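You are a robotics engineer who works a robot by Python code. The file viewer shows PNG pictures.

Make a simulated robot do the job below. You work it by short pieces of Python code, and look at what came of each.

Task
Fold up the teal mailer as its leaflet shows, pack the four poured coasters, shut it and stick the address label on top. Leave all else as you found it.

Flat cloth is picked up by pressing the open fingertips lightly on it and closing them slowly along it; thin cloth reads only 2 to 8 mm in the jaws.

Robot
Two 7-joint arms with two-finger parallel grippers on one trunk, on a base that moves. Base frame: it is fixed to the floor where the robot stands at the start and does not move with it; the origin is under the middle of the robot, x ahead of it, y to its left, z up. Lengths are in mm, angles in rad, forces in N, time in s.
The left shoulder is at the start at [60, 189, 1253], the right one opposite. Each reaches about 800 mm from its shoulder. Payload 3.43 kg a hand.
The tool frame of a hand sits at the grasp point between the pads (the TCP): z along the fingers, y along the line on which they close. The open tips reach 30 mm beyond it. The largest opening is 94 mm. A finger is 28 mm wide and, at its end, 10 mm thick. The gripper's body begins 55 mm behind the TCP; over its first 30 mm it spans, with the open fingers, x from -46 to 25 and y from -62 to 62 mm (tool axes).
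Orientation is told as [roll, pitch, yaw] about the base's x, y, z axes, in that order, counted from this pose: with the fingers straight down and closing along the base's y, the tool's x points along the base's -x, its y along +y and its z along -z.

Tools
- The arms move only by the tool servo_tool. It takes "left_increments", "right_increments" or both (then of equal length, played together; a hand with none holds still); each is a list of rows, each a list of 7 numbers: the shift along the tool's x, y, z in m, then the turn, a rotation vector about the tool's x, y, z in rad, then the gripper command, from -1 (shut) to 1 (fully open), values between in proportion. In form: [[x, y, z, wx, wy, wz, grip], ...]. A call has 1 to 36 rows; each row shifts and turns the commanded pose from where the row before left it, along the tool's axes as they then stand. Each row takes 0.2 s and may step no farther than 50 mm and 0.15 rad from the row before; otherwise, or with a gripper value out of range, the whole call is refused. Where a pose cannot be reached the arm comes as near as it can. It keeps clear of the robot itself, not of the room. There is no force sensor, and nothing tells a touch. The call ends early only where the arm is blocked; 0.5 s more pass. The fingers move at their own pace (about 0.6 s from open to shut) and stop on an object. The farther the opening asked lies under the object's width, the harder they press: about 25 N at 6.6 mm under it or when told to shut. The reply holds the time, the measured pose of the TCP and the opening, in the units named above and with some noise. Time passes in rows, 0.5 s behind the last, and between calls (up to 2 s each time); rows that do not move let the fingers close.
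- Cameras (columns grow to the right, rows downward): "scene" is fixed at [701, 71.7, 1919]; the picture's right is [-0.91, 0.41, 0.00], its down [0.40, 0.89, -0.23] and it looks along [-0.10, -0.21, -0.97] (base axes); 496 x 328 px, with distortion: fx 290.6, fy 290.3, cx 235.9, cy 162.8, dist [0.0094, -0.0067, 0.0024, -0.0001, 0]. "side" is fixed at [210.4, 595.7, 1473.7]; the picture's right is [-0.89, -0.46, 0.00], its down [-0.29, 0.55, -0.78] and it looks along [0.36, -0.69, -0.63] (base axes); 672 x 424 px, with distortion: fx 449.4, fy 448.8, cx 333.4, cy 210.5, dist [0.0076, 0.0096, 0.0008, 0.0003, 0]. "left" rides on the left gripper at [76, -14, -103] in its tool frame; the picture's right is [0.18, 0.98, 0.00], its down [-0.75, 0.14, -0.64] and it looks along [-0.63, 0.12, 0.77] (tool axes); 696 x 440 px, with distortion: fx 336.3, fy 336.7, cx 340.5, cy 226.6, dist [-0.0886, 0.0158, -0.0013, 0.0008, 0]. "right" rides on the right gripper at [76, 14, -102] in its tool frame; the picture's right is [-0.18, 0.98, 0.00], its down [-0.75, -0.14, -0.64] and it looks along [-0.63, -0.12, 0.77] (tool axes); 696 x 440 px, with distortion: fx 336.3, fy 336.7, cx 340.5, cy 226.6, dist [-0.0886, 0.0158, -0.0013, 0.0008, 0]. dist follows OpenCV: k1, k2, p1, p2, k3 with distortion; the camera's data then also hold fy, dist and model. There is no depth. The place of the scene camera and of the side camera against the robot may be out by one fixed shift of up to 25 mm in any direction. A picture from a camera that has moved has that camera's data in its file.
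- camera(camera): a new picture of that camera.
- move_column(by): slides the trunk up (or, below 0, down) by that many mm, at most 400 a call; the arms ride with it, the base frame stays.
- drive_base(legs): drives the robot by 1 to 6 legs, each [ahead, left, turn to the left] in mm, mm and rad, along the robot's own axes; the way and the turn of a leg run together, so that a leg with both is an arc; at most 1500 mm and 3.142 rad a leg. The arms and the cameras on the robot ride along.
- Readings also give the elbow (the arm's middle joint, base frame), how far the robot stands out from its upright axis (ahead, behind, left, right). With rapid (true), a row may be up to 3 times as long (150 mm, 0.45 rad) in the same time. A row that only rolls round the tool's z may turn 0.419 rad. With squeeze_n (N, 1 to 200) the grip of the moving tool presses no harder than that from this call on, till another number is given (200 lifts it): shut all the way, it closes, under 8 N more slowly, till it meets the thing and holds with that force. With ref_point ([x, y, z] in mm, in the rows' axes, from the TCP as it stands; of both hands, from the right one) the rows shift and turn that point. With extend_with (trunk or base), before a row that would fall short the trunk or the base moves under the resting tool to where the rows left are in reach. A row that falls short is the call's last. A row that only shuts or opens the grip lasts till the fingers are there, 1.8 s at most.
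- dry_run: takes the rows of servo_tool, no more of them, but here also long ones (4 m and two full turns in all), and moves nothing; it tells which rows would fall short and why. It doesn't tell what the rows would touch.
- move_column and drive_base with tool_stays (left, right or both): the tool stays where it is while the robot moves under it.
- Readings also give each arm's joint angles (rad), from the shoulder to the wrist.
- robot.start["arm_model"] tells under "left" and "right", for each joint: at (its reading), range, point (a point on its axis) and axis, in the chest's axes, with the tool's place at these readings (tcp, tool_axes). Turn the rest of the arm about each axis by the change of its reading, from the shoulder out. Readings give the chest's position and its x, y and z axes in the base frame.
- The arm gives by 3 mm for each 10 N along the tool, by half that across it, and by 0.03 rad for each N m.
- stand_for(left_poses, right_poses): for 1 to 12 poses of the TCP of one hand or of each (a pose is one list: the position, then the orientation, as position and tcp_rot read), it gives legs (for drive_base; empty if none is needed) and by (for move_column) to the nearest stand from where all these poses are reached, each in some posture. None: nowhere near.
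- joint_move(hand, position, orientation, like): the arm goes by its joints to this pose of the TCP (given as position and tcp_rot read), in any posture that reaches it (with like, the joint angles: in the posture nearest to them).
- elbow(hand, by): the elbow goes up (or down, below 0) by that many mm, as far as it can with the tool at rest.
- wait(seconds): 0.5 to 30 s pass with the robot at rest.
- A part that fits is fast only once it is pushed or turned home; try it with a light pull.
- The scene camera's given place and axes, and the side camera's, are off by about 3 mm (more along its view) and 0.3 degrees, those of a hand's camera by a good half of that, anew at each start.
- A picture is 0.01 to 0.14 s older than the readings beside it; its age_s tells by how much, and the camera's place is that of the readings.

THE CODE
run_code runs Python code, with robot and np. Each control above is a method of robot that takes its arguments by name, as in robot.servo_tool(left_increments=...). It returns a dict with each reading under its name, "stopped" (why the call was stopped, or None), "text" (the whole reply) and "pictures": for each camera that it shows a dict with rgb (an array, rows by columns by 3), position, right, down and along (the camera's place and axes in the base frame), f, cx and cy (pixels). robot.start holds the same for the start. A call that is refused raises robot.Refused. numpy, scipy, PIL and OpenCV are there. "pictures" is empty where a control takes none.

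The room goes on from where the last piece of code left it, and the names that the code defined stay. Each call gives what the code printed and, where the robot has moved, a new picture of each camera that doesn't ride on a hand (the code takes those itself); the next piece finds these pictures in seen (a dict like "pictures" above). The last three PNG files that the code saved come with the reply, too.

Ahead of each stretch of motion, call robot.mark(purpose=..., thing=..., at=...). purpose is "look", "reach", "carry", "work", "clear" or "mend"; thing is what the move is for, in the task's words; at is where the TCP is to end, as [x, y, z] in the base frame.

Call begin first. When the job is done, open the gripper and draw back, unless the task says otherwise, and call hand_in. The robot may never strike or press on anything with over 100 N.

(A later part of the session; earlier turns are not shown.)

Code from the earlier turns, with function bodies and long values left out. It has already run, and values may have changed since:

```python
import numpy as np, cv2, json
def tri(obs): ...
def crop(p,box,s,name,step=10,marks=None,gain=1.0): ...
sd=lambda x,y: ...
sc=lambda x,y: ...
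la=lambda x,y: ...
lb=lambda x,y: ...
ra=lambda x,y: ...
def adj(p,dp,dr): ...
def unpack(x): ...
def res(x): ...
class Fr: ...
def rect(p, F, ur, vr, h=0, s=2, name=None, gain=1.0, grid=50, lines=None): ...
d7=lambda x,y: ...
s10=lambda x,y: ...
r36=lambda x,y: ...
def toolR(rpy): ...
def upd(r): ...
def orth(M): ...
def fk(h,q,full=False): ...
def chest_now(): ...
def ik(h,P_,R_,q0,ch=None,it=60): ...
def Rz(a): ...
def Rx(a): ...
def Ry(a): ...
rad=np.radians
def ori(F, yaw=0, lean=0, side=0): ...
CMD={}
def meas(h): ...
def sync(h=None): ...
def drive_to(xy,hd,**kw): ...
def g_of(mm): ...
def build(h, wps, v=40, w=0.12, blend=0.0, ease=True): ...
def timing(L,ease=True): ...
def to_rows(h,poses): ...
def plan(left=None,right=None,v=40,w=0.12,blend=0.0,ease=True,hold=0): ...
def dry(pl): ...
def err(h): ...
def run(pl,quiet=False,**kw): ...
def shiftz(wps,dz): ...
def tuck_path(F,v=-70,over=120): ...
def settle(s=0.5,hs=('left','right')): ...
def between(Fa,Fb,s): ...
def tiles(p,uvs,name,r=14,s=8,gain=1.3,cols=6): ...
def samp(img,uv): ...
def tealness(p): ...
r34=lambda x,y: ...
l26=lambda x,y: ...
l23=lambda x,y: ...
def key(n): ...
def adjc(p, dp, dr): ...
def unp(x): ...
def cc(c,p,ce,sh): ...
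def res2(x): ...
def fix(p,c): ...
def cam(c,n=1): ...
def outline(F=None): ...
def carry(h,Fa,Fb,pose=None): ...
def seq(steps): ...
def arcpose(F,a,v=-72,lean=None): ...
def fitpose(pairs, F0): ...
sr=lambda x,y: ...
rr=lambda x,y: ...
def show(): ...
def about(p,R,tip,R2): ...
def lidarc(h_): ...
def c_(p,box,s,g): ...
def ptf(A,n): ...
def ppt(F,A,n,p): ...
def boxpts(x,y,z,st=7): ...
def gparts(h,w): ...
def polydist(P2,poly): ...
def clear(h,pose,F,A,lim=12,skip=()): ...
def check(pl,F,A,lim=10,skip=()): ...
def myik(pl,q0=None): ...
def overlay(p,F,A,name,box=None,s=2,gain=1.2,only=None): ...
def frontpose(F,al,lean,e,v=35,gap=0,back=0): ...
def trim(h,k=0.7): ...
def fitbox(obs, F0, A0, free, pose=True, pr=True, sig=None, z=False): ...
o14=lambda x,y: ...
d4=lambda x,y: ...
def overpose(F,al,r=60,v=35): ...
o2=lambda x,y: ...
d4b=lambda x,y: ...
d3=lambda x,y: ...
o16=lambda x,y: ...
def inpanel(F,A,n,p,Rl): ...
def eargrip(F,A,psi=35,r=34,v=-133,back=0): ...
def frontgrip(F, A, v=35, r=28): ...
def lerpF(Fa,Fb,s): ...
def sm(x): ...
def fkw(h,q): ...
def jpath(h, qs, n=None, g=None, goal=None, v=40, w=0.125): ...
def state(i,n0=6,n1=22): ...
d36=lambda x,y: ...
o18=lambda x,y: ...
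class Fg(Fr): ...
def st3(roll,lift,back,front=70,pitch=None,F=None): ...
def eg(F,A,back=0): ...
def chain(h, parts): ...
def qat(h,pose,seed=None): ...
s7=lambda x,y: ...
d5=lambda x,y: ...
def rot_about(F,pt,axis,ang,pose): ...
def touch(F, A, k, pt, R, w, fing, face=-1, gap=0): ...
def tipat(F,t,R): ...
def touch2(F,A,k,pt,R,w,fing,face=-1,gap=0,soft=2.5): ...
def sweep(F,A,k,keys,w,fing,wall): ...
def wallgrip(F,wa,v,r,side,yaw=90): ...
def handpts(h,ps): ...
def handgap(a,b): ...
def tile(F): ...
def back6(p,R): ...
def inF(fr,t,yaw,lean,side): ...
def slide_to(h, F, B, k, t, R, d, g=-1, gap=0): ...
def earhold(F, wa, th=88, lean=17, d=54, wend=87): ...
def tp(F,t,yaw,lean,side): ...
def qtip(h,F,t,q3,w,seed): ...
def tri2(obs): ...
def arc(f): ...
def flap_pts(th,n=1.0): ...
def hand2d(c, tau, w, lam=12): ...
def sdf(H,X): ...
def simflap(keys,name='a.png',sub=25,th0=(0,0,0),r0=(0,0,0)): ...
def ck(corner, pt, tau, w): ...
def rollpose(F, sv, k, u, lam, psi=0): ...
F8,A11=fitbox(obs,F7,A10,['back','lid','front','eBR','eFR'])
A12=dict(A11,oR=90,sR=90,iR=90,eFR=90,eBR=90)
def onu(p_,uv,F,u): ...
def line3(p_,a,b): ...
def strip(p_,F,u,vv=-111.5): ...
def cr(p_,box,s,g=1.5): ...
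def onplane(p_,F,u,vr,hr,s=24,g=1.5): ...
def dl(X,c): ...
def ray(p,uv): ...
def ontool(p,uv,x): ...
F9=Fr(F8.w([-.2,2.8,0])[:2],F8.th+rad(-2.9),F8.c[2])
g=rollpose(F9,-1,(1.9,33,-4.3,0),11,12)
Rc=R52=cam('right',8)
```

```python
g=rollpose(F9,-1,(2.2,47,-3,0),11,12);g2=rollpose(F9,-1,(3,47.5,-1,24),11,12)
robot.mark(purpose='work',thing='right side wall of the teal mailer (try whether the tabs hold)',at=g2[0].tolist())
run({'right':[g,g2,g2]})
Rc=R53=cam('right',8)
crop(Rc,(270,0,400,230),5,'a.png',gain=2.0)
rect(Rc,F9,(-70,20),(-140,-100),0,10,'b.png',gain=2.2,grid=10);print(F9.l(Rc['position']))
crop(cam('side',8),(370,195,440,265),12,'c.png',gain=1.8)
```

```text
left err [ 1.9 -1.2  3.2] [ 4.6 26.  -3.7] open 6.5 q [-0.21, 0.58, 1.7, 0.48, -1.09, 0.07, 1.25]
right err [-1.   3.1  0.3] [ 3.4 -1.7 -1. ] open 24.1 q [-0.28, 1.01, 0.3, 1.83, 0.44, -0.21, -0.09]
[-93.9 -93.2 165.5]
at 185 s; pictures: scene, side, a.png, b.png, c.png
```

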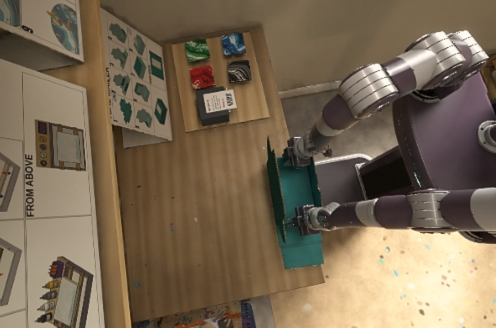

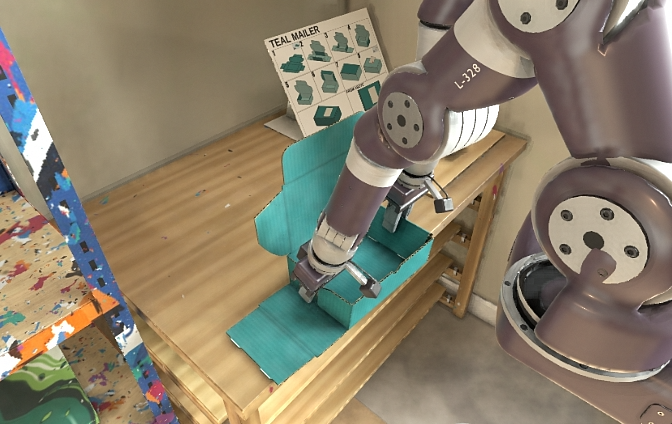

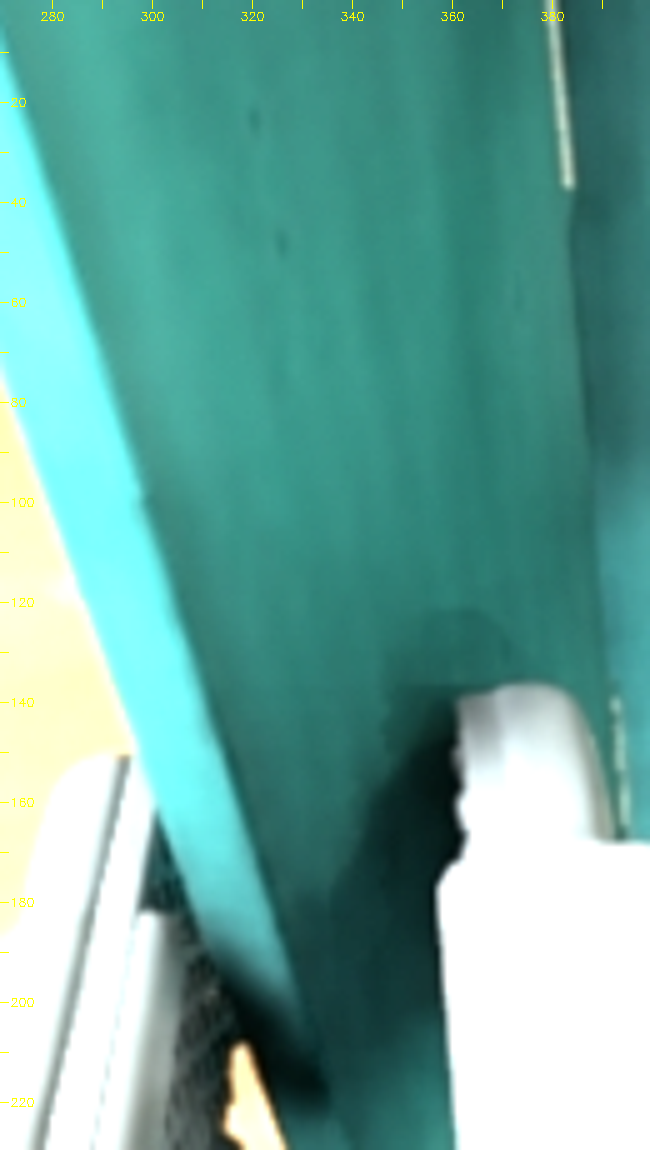

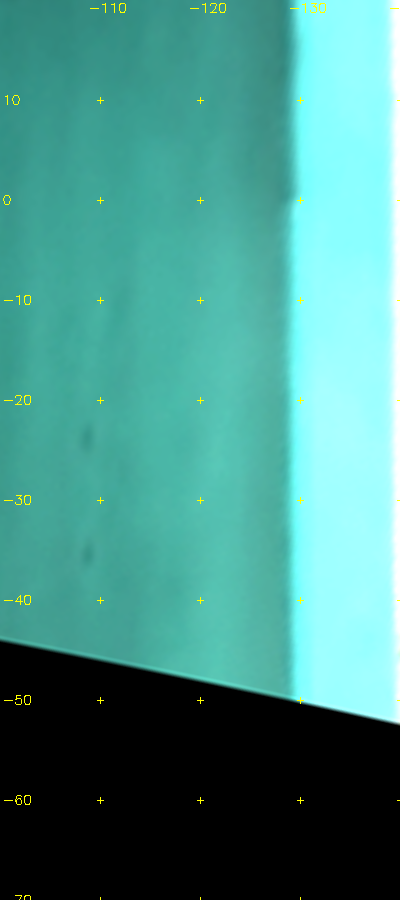

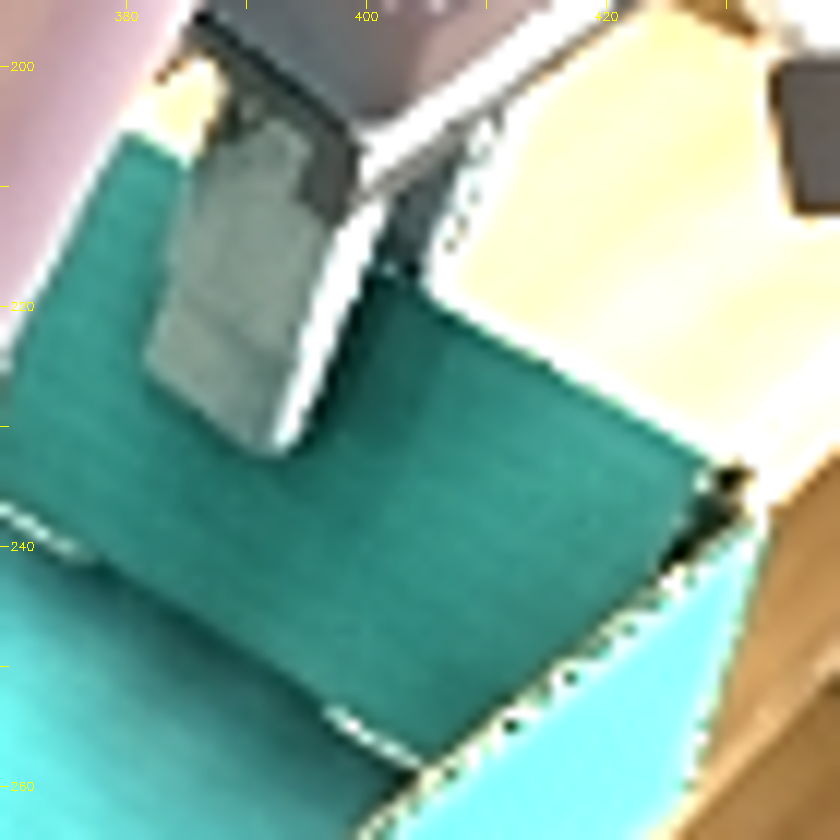

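```python
g=rollpose(F9,-1,(-2,56,-1.3,14),11,12)
robot.mark(purpose='mend',thing='right side wall of the teal mailer (press the inner wall out against the ears)',at=g[0].tolist())
run(plan(right=[g],v=5,w=.05))
Rc=R54=cam('right',8);upd(robot.wait(seconds=.5)) if False else None
crop(Rc,(270,0,400,230),5,'a.png',gain=2.0)
rect(Rc,F9,(-70,20),(-140,-100),0,10,'b.png',gain=2.2,grid=10);print(F9.l(Rc['position']))
crop(Rc,(280,130,400,250),7,'c.png',gain=1.3)
```

```text
left err [ 1.6 -1.   3. ] [ 1.9 26.7 -6.8] open 6.6 q [-0.21, 0.58, 1.7, 0.48, -1.09, 0.07, 1.25]
right err [-0.   1.6 -0.8] [ 4.  -0.9 -2. ] open 13.3 q [-0.27, 0.99, 0.29, 1.86, 0.46, -0.21, -0.12]
[-95.1 -99.4 173.1]
at 186 s; pictures: scene, side, a.png, b.png, c.png
```

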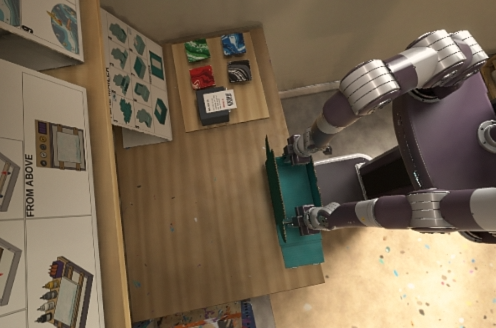

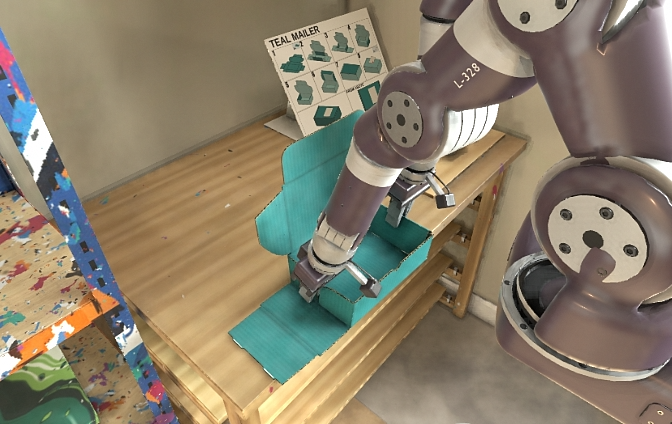

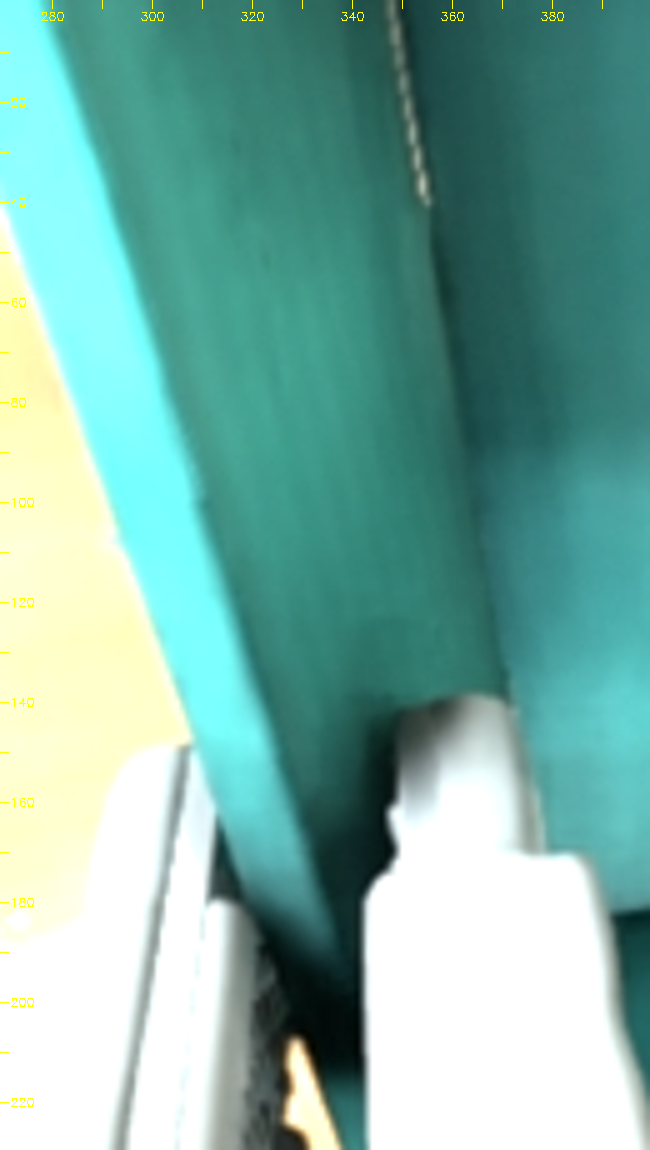

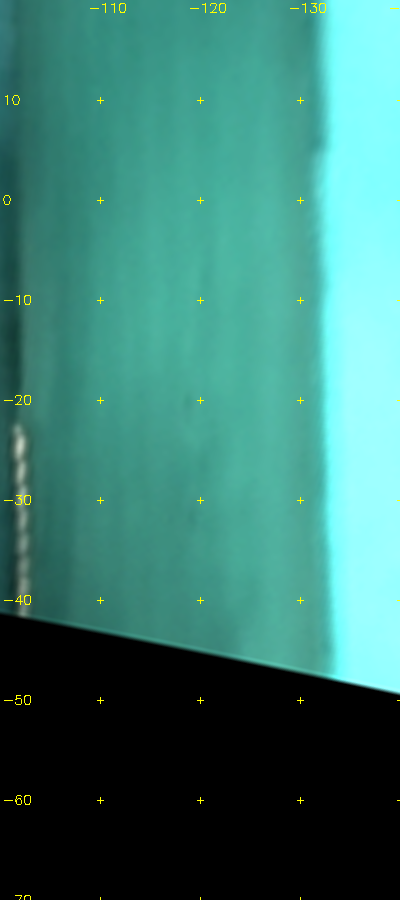

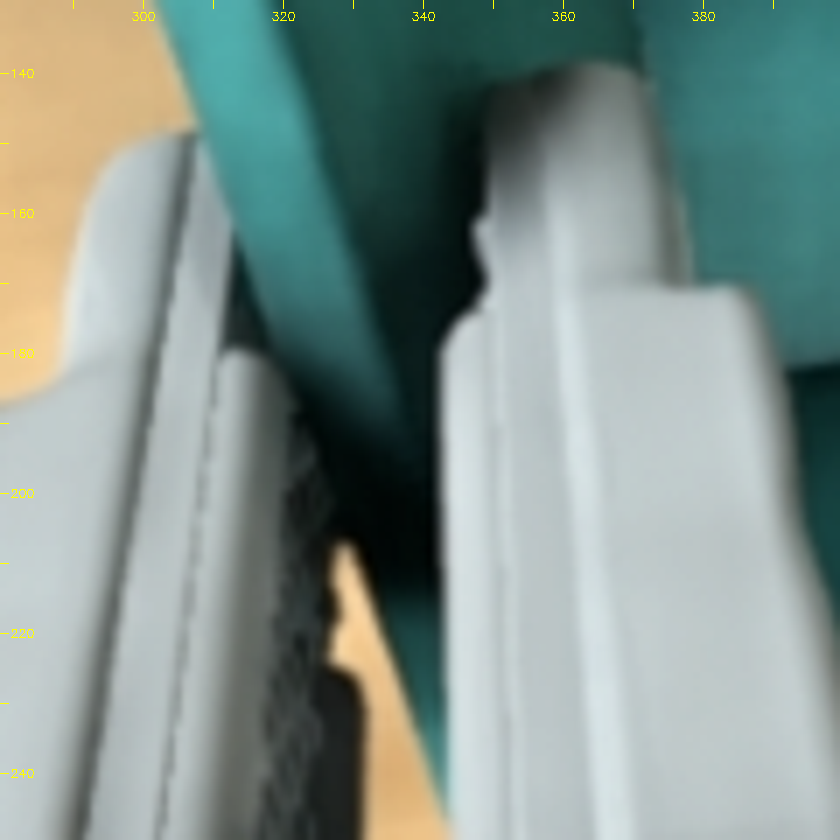

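```python
F10=Fr(F9.w([1.8,-.5,0])[:2],F9.th+rad(.9),F9.c[2])
g=rollpose(F10,-1,(3.2,57,-1.3,0),9,12)
robot.mark(purpose='mend',thing='right side wall of the teal mailer (pinch its top)',at=g[0].tolist())
run({'right':[(g[0],g[1],g_of(10)),g,g]},squeeze_n=14)
Rc=R55=cam('right',8)
crop(Rc,(270,0,400,230),5,'a.png',gain=2.0)
rect(Rc,F10,(-70,20),(-140,-100),0,10,'b.png',gain=2.2,grid=10);print(F10.l(Rc['position']))
S=cam('side',8);overlay(S,F10,dict(A12,back=89,front=84.5),'s.png',(220,190,440,400),5)
```

```text
left err [ 3.2 -0.6  3.5] [ 1.4 28.9  1.9] open 6.6 q [-0.21, 0.58, 1.69, 0.48, -1.09, 0.07, 1.25]
right err [-3.6  0.7 -0.7] [ 1.7  5.1 -4.6] open 8.6 q [-0.28, 1.0, 0.28, 1.86, 0.48, -0.2, -0.16]
[-97.8 -94.  171.7]
at 187 s; pictures: scene, side, a.png, b.png, s.png
```

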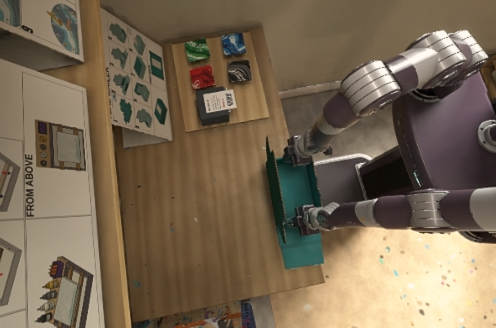

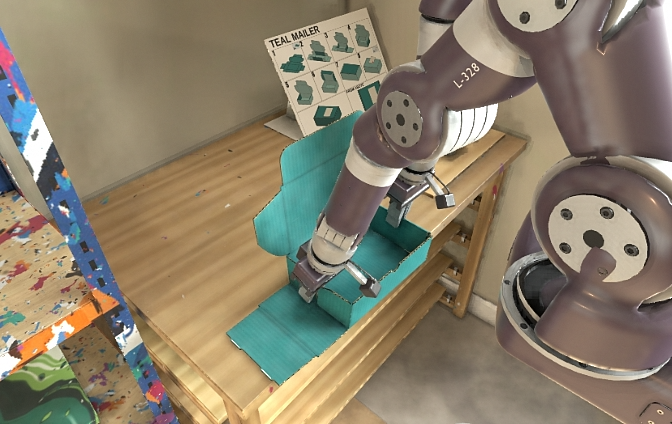

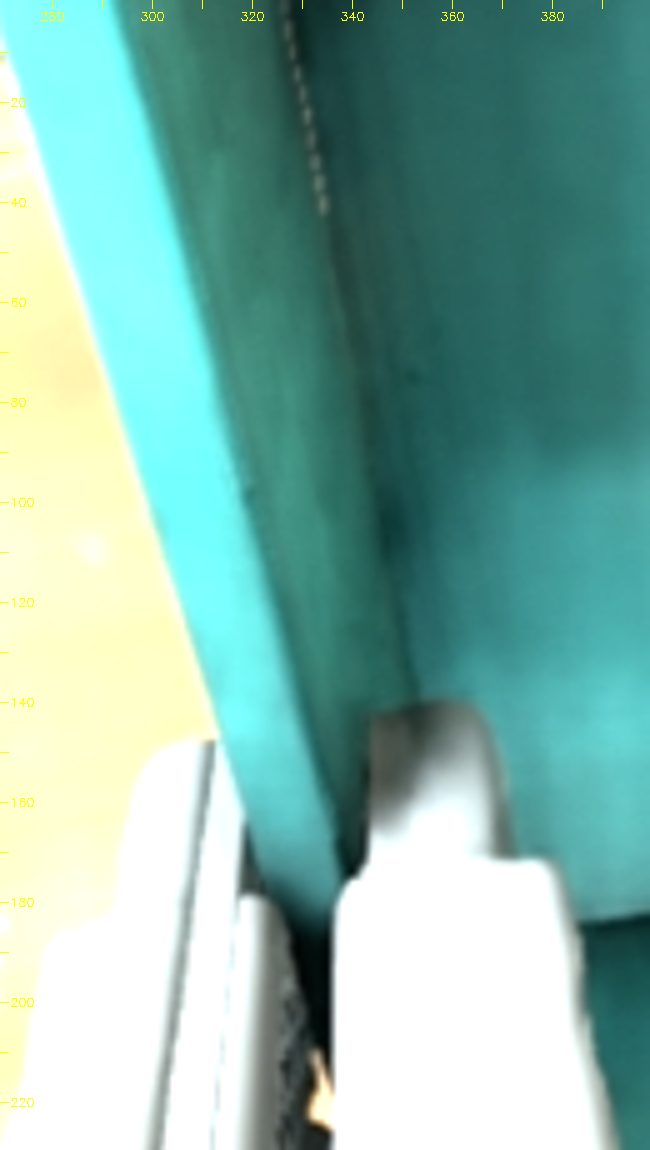

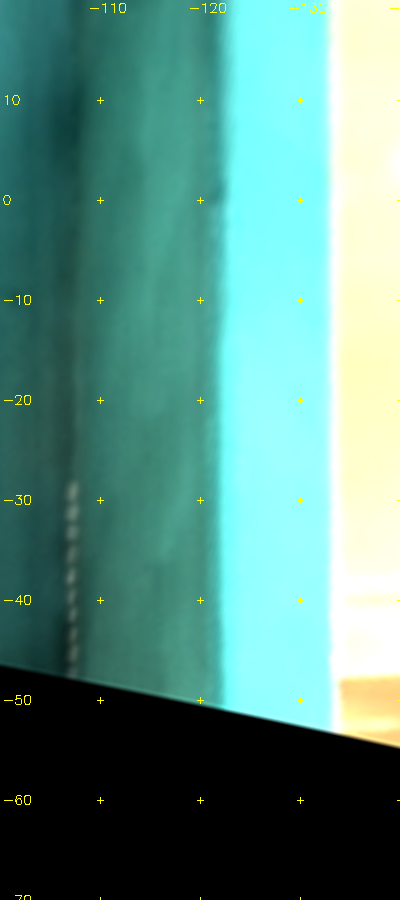

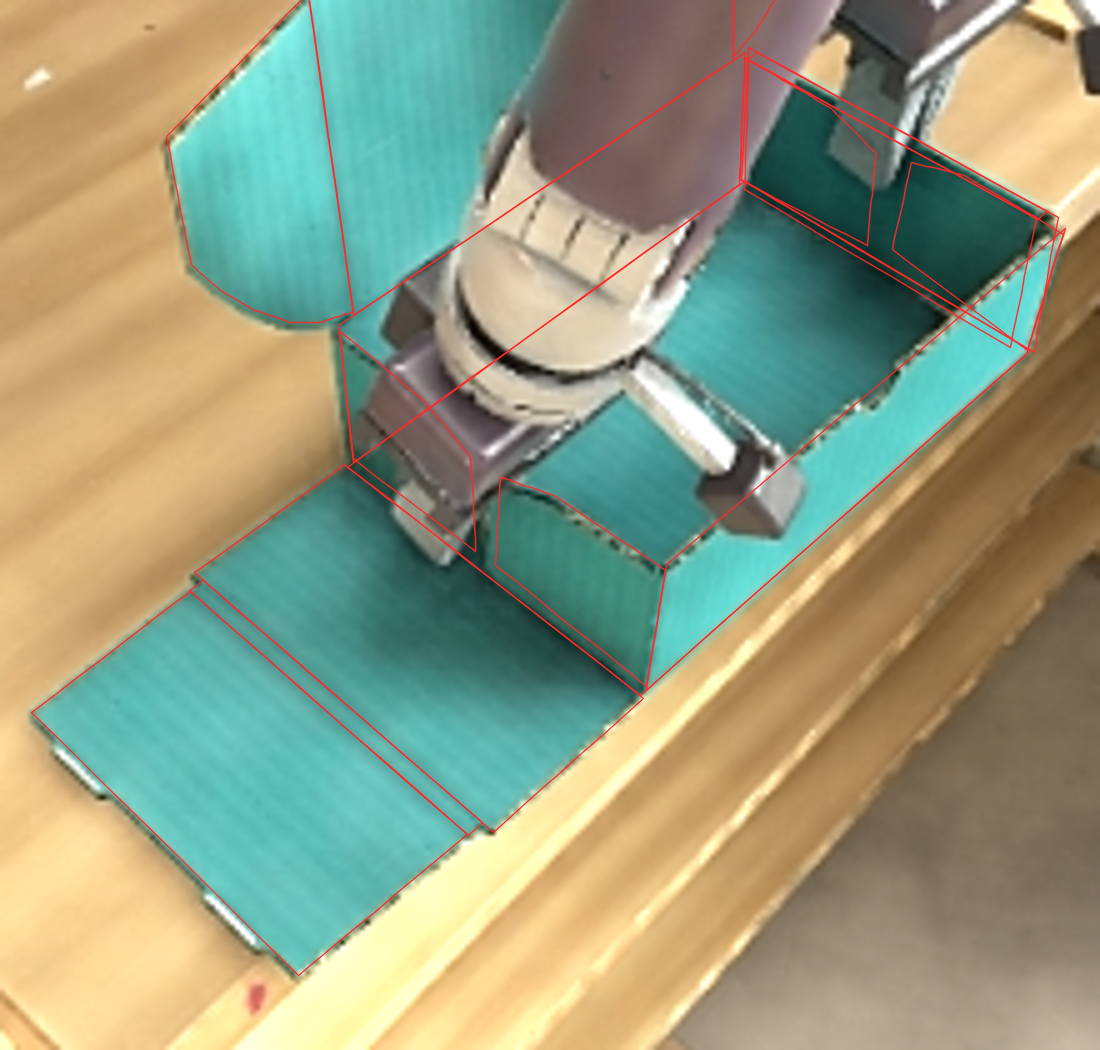

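```python
pL,RL=meas('left');print('now',F10.l(pL+RL[:,2]*29.5),np.degrees(np.arcsin((F10.R.T@RL)[0,2])),(F10.R.T@RL)[:,1])
g=tp(F10,[14.5,115.5,21],0,20,0)
pl={'left':[(CMD['left'][0],CMD['left'][1],g_of(26))]+chain('left',[lambda:[(CMD['left'][0],CMD['left'][1],g_of(26))],lambda:plan(left=[(g[0],g[1],g_of(26))],v=10,w=.05)['left']])[1:]}
dry(pl);myik(pl);check(pl,F10,dict(A12,back=86,front=84.5),lim=4)
robot.mark(purpose='reach',thing='left ears of the teal mailer (to hold front and back walls upright)',at=g[0].tolist())
run(pl)
pL,RL=meas('left');print('now',F10.l(pL+RL[:,2]*29.5))
S=cam('side',8);overlay(S,F10,dict(A12,back=85,front=84.5),'s.png',(270,240,370,340),10)
Lc=cam('left',4);overlay(Lc,F10,dict(A12,back=85,front=84.5),'l.png',(200,0,500,300),3,only=['eFL','eBL','floor'])
```

```text
now [ 26.1 114.9   8.7] 20.79140560655595 [-0.  1.  0.]
4 rows; dry: every row is in reach
left min [-0.22, 0.51, 1.58, 0.59, -2.22, 0.06, 2.36] max [-0.2, 0.59, 1.63, 0.74, -2.21, 0.09, 2.39] end [-0.2, 0.51, 1.58, 0.74, -2.21, 0.06, 2.36] maxstep 0.07 bad []
left 0 {'f+/oL': 0.3, 'f+/table': 2.2, 'f-/floor': 0.0, 'f-/table': 1.9, 'body/eFL': 3.1}
left err [ 1.1 -2.1  1.7] [11.6 29.   2.2] open 25.8 q [-0.2, 0.52, 1.57, 0.72, -1.11, 0.05, 1.25]
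right err [-1.8  1.3 -0.9] [3.3 3.6 1.8] open 8.0 q [-0.28, 1.0, 0.27, 1.86, 0.48, -0.2, -0.15]
now [ 15.3 113.9  22.4]
at 188 s; pictures: scene, side, s.png, l.png
```

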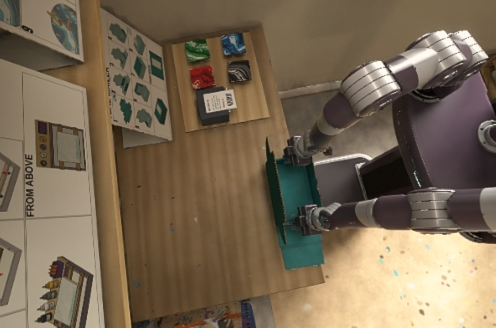

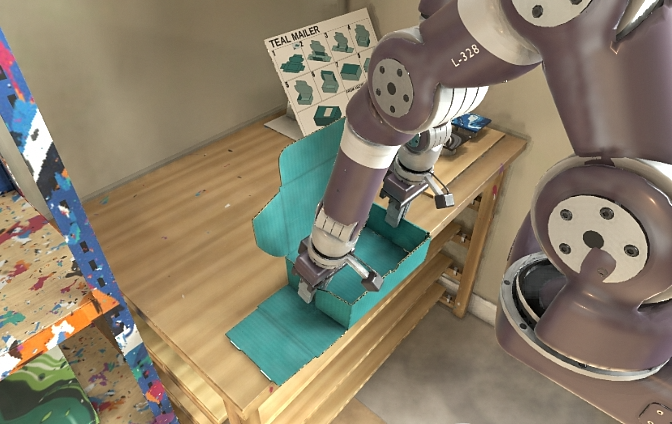

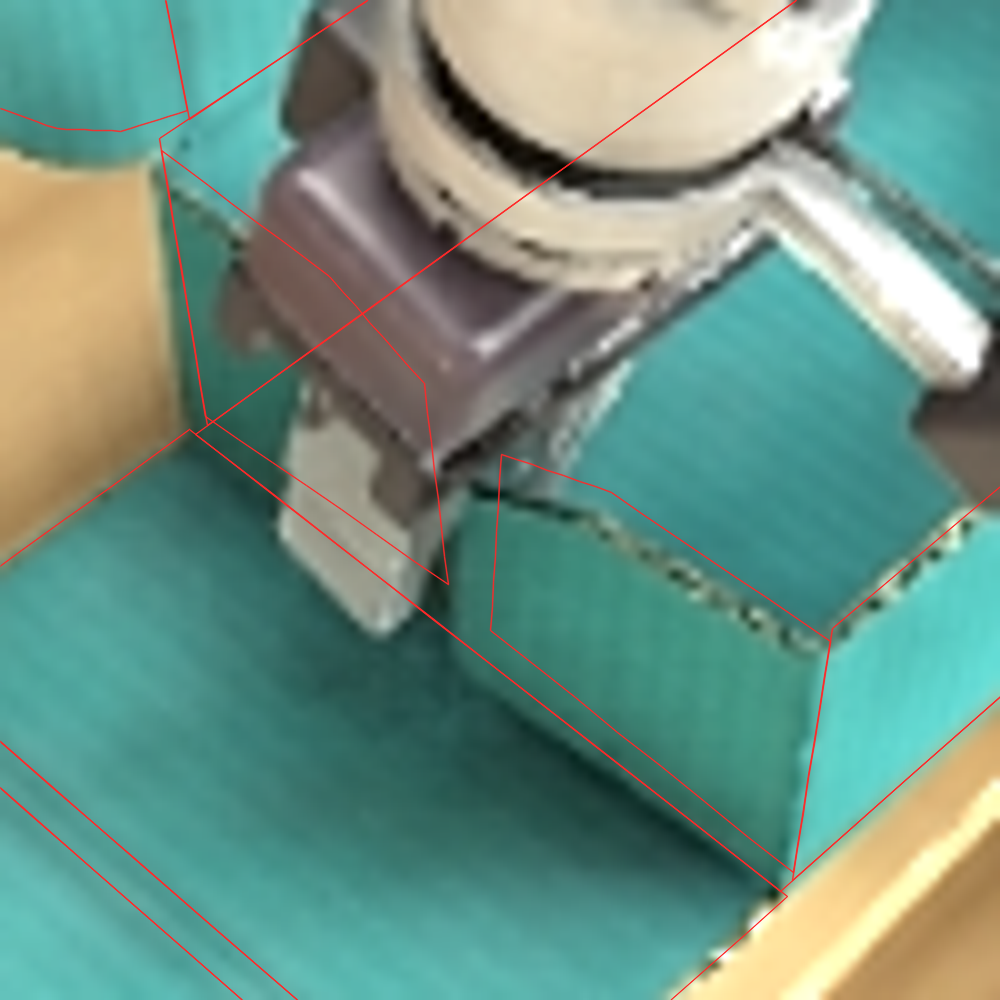

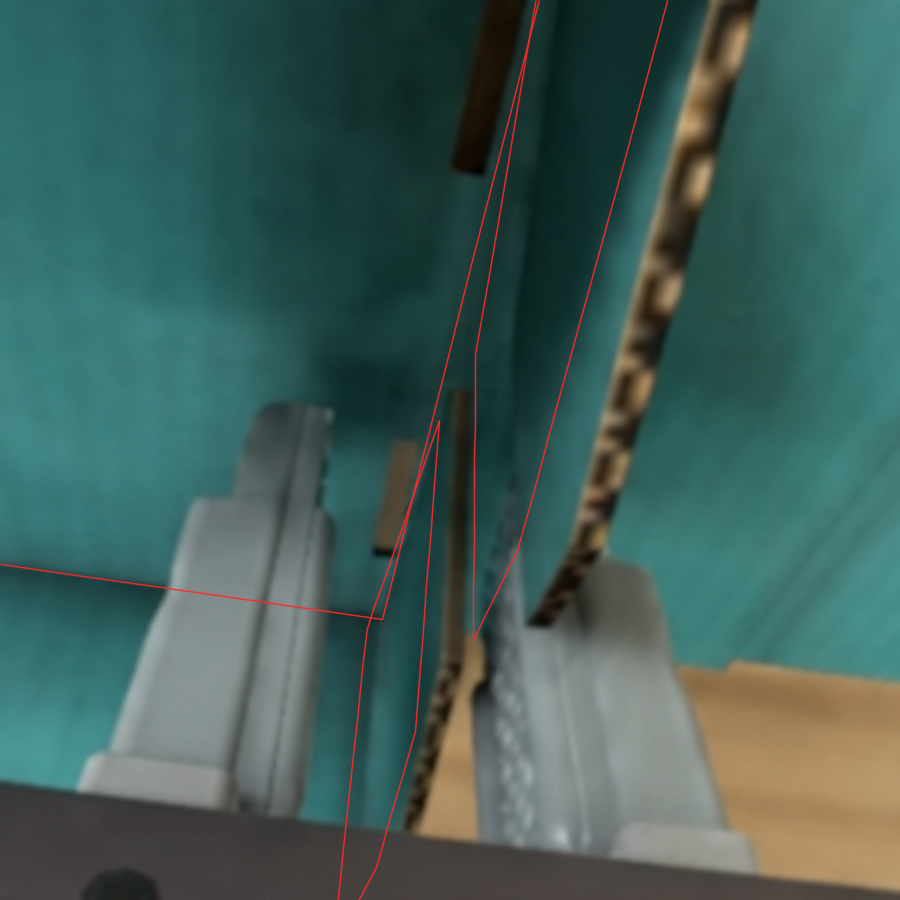

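```python
L56=Lc;S56=S
l=lambda x,y:np.array([200+x/3-.5,y/3-.5]);s_=lambda x,y:np.array([270+x/10-.5,240+y/10-.5])
obs=[(L56,'floor',(-24.5,111.75),l(468,171)),(L56,'floor',(24.5,111.75),l(407,441)),(L56,'floor',(57,111.75),l(385,552)),(L56,'oL',(78,190.3),l(735,662)),
(L56,'eBL',(133.3,185),l(452,662)),(L56,'eBL',(82.8,184.5),l(463,392)),(L56,'eFL',(-133.3,185),l(540,623)),(L56,'eFL',(-143.9,161),l(592,548)),(L56,'eFL',((-143.9,161),(-146.3,114)),l(735,5)),
(S56,'front',(-149.7,114),s_(815,650)),(S56,'floor',(-76.3,114),s_(785,888)),(S56,'back',(149,114),s_(152,172)),(S56,'eFL',(-143.9,161),s_(590,515)),(S56,'eFL',(-82.8,184.5),s_(452,668))]
F11,A13=fitbox(obs,F10,dict(A12,back=85,front=84.5),['front','back','eFL','eBL'])
pL,RL=meas('left')
for k,pt in (('eFL',(-133.3,185)),('eFL',(-82.8,184.5)),('eBL',(133.3,185)),('eBL',(82.8,184.5)),('eBL',(112,185))):
    X=ppt(F11,A13,k,[*pt,-.9]);print(k,F11.l(X),'tool',RL.T@(X-pL))
overlay(S56,F11,A13,'s.png',(220,190,440,400),5)
Rc=cam('right',6);rect(Rc,F11,(-70,20),(-140,-100),0,10,'b.png',gain=2.2,grid=10);print(F11.l(Rc['position']))
```

```text
shift [-1.6  2.9  0. ] turn 0.02 {'front': 85.4, 'back': 90.1, 'eFL': 82.4, 'eBL': 88.0} res [ 3.3 -1.7  2.3 -1.4  0.3  1.7 -4.4  2.8 -0.1  0.6  0.2 -3.   0.9  4.3 -0.9  0.6  0.3  0.7 -1.   0.3  0.8  2.5 -0.5  0.   0.1  1.7 -0.5] T [  41.6 -329.9    1.9] -3.1
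eFL [-10.8 124.2  62.4] tool [ 13.7  13.4 -17.1]
eFL [ -7.3 124.2  12. ] tool [26.1 13.2 31.8]
eBL [  5.3 117.4  56.9] tool [ 0.2  6.5 -6.9]
eBL [  5.9 117.4   6.4] tool [15.4  6.3 41.2]
eBL [  5.3 117.4  35.6] tool [ 6.8  6.4 13.3]
[-94.5 -96.3 172.8]
at 188 s; pictures: s.png, b.png
```

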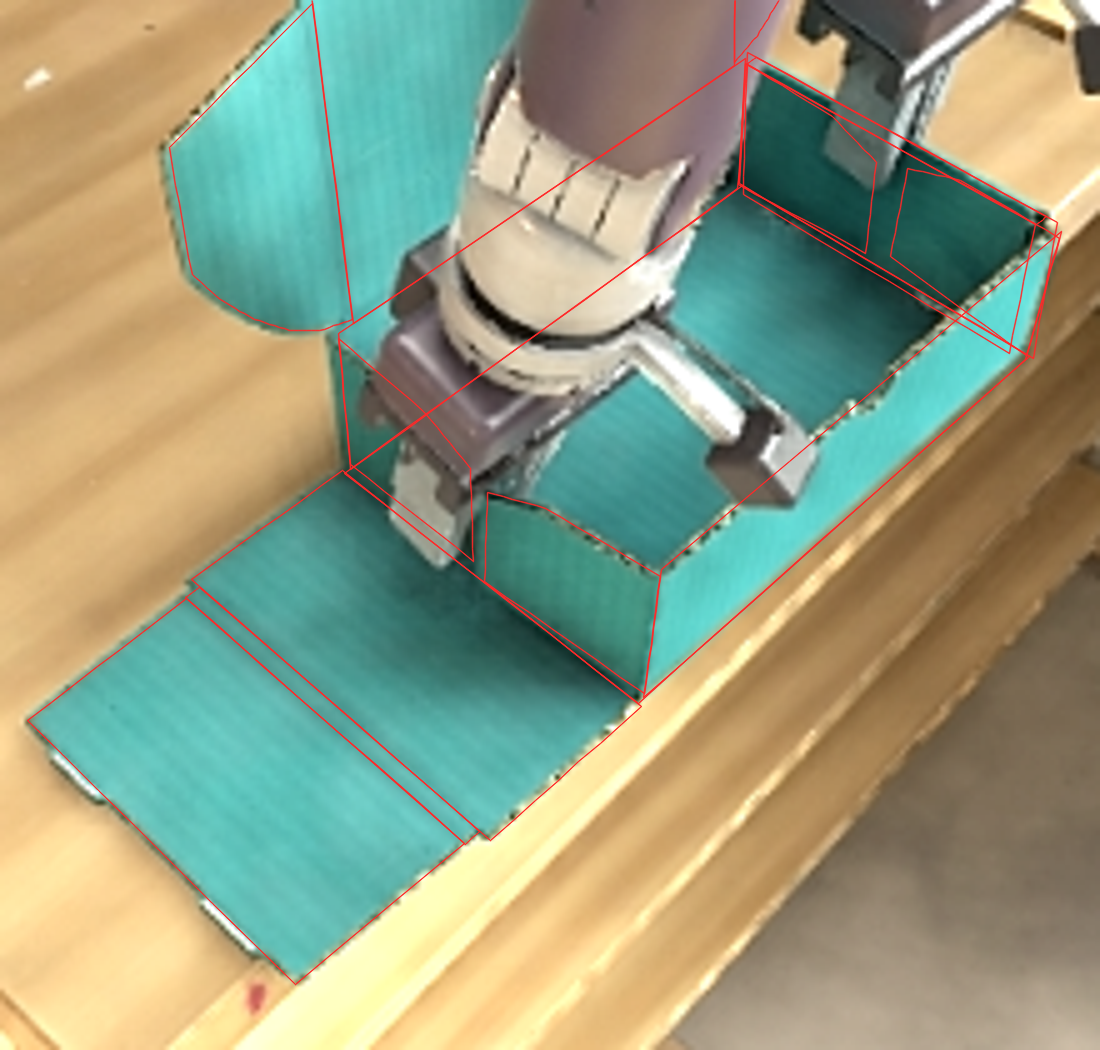

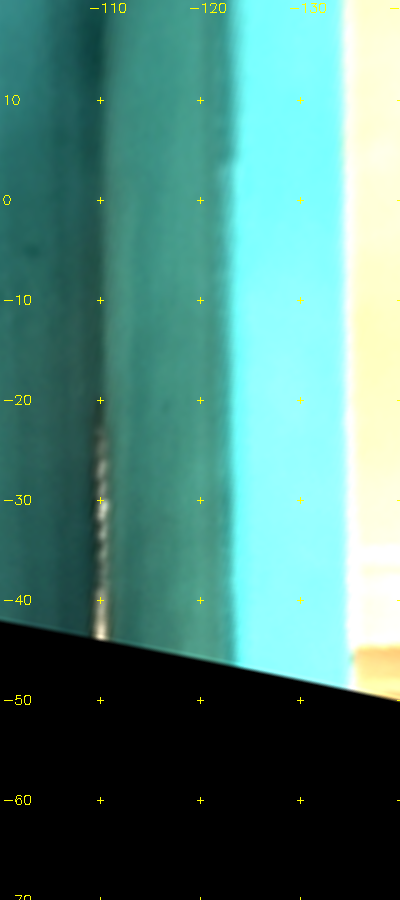

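```python
R0=CMD['left'][1];p0=CMD['left'][0];d=lambda *x:p0+F11.R@np.array(x,float)
pl={'left':[(d(2.5,4,0),R0,g_of(44)),(d(0,5,0),R0,g_of(44)),(d(-6,5,0),R0,g_of(44)),(d(-7,5,0),R0,g_of(30)),(d(-7,5,0),R0,g_of(4.5))]}
pl['left']+=[(d(-6,5,-2.5),R0,g_of(4.5)),(d(-3.5,5,-7.5),R0,g_of(4.5)),(d(-2.5,5,-10),R0,g_of(4.5))]
print([F11.l(p+R[:,2]*29.5).round(1).tolist() for p,R,g in pl['left']])
dry(pl);check(pl,F11,A13,lim=3,skip=('eBL',))
robot.mark(purpose='work',thing='front wall of the teal mailer (stand it upright by its ear)',at=pl['left'][-1][0].tolist())
run(pl)
pL,RL=meas('left');print('now',F11.l(pL+RL[:,2]*29.5))
S=cam('side',8);overlay(S,F11,dict(A13,back=90,front=90,eFL=89,eBL=89),'s.png',(220,190,440,400),5)
Lc=cam('left',4);overlay(Lc,F11,dict(A13,back=90,front=90,eFL=89,eBL=89),'l.png',(200,0,500,300),3,only=['eFL','eBL','floor'])
Rc=cam('right',6);rect(Rc,F11,(-70,20),(-140,-100),0,10,'b.png',gain=2.2,grid=10);print(F11.l(Rc['position']))
```

```text
[[18.6, 116.6, 21.0], [16.1, 117.6, 21.0], [10.1, 117.6, 21.0], [9.1, 117.6, 21.0], [9.1, 117.6, 21.0], [10.1, 117.6, 18.5], [12.6, 117.6, 13.5], [13.6, 117.6, 11.0]]
8 rows; dry: every row is in reach
left 4 {'f+/eFL': -0.4}
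left 5 {'f+/eFL': -0.2}
left 6 {'f+/eFL': -0.2}
left 7 {'f+/eFL': -0.3}
left err [ 1.3 -3.3  7.3] [ 0.6 35.3 -1.1] open 7.2 q [-0.18, 0.54, 1.58, 0.7, -1.11, 0.03, 1.24]
right err [-2.3  1.4 -1.2] [ 1.8  2.  -3.4] open 8.0 q [-0.28, 1.0, 0.27, 1.86, 0.48, -0.2, -0.15]
now [ 14.9 114.6  18. ]
[-95.2 -96.5 173.8]
at 191 s; pictures: scene, side, s.png, l.png, b.png
```

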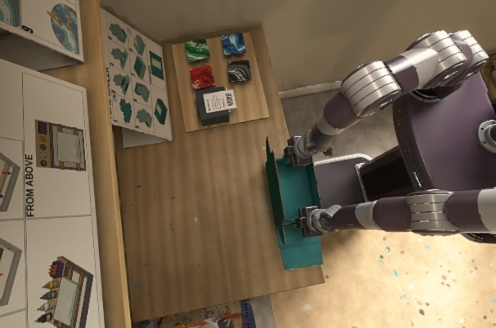

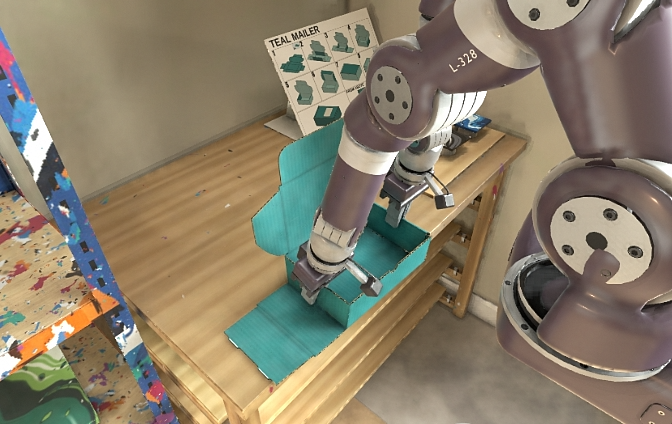

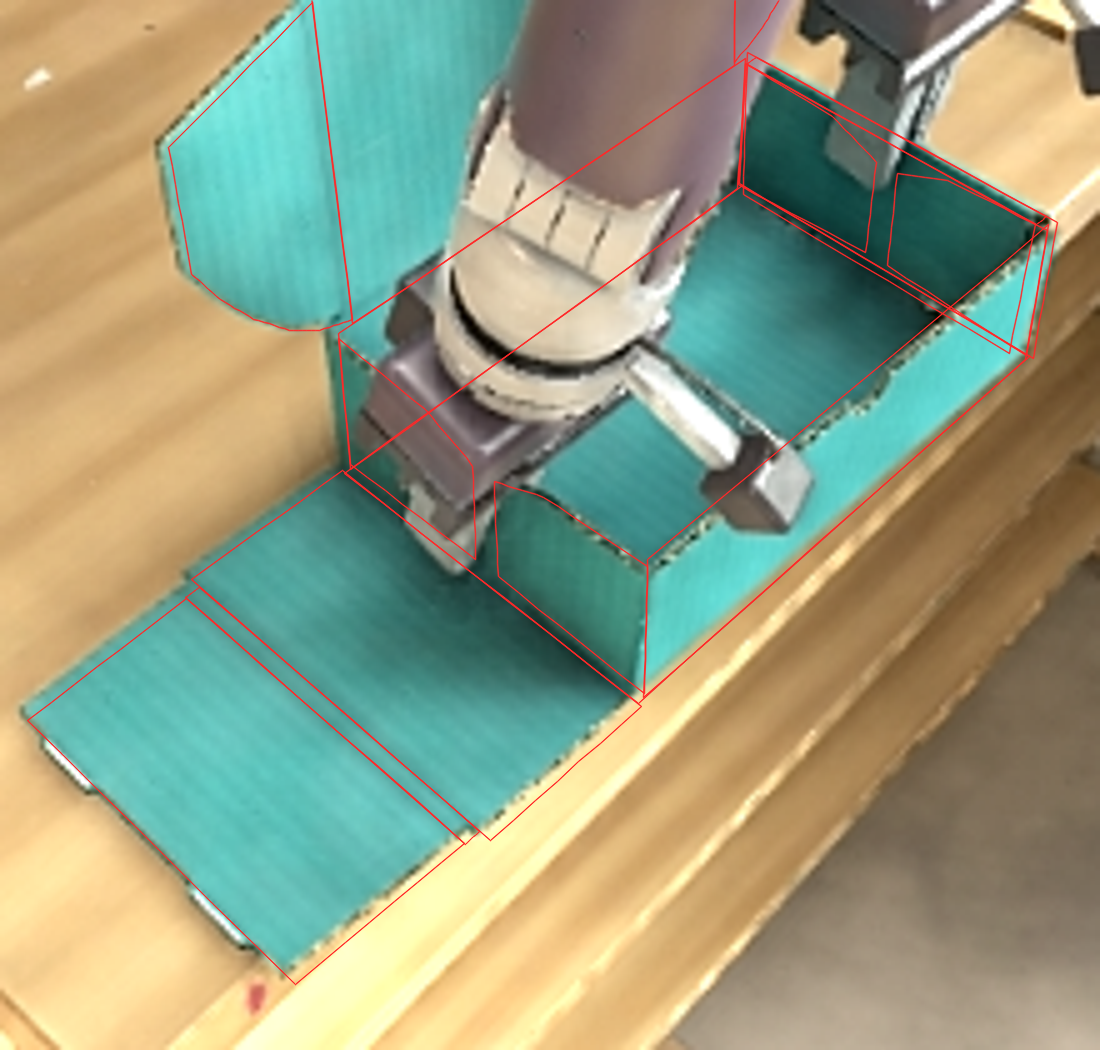

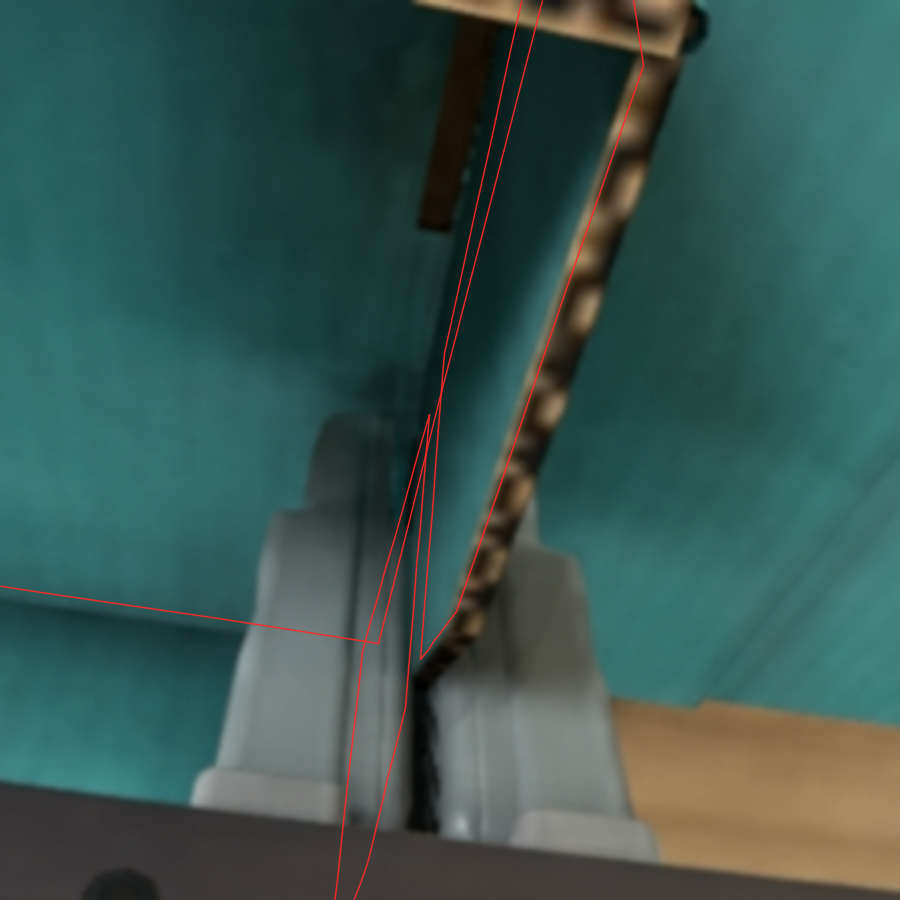

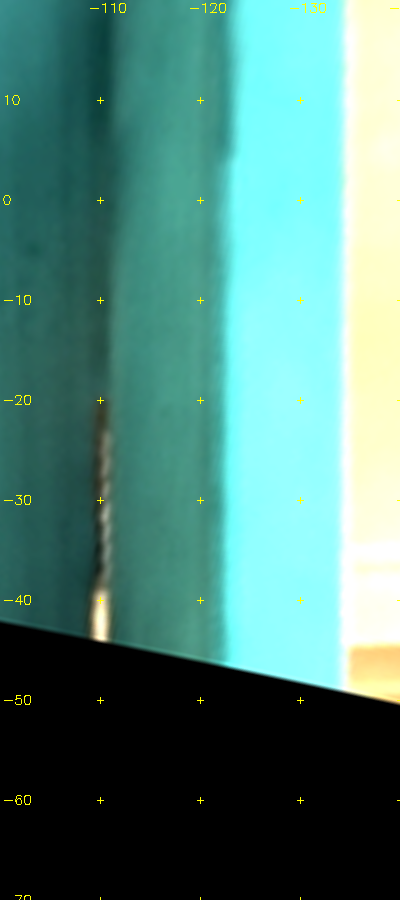

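```python
L57=Lc;S57=S;R57=Rc
crop(S57,(270,240,370,340),10,'a.png');crop(S57,(360,190,450,290),10,'b.png',gain=1.3);crop(L57,(300,0,500,260),4,'c.png',gain=1.3)
```

```text
at 191 s; pictures: a.png, b.png, c.png
```

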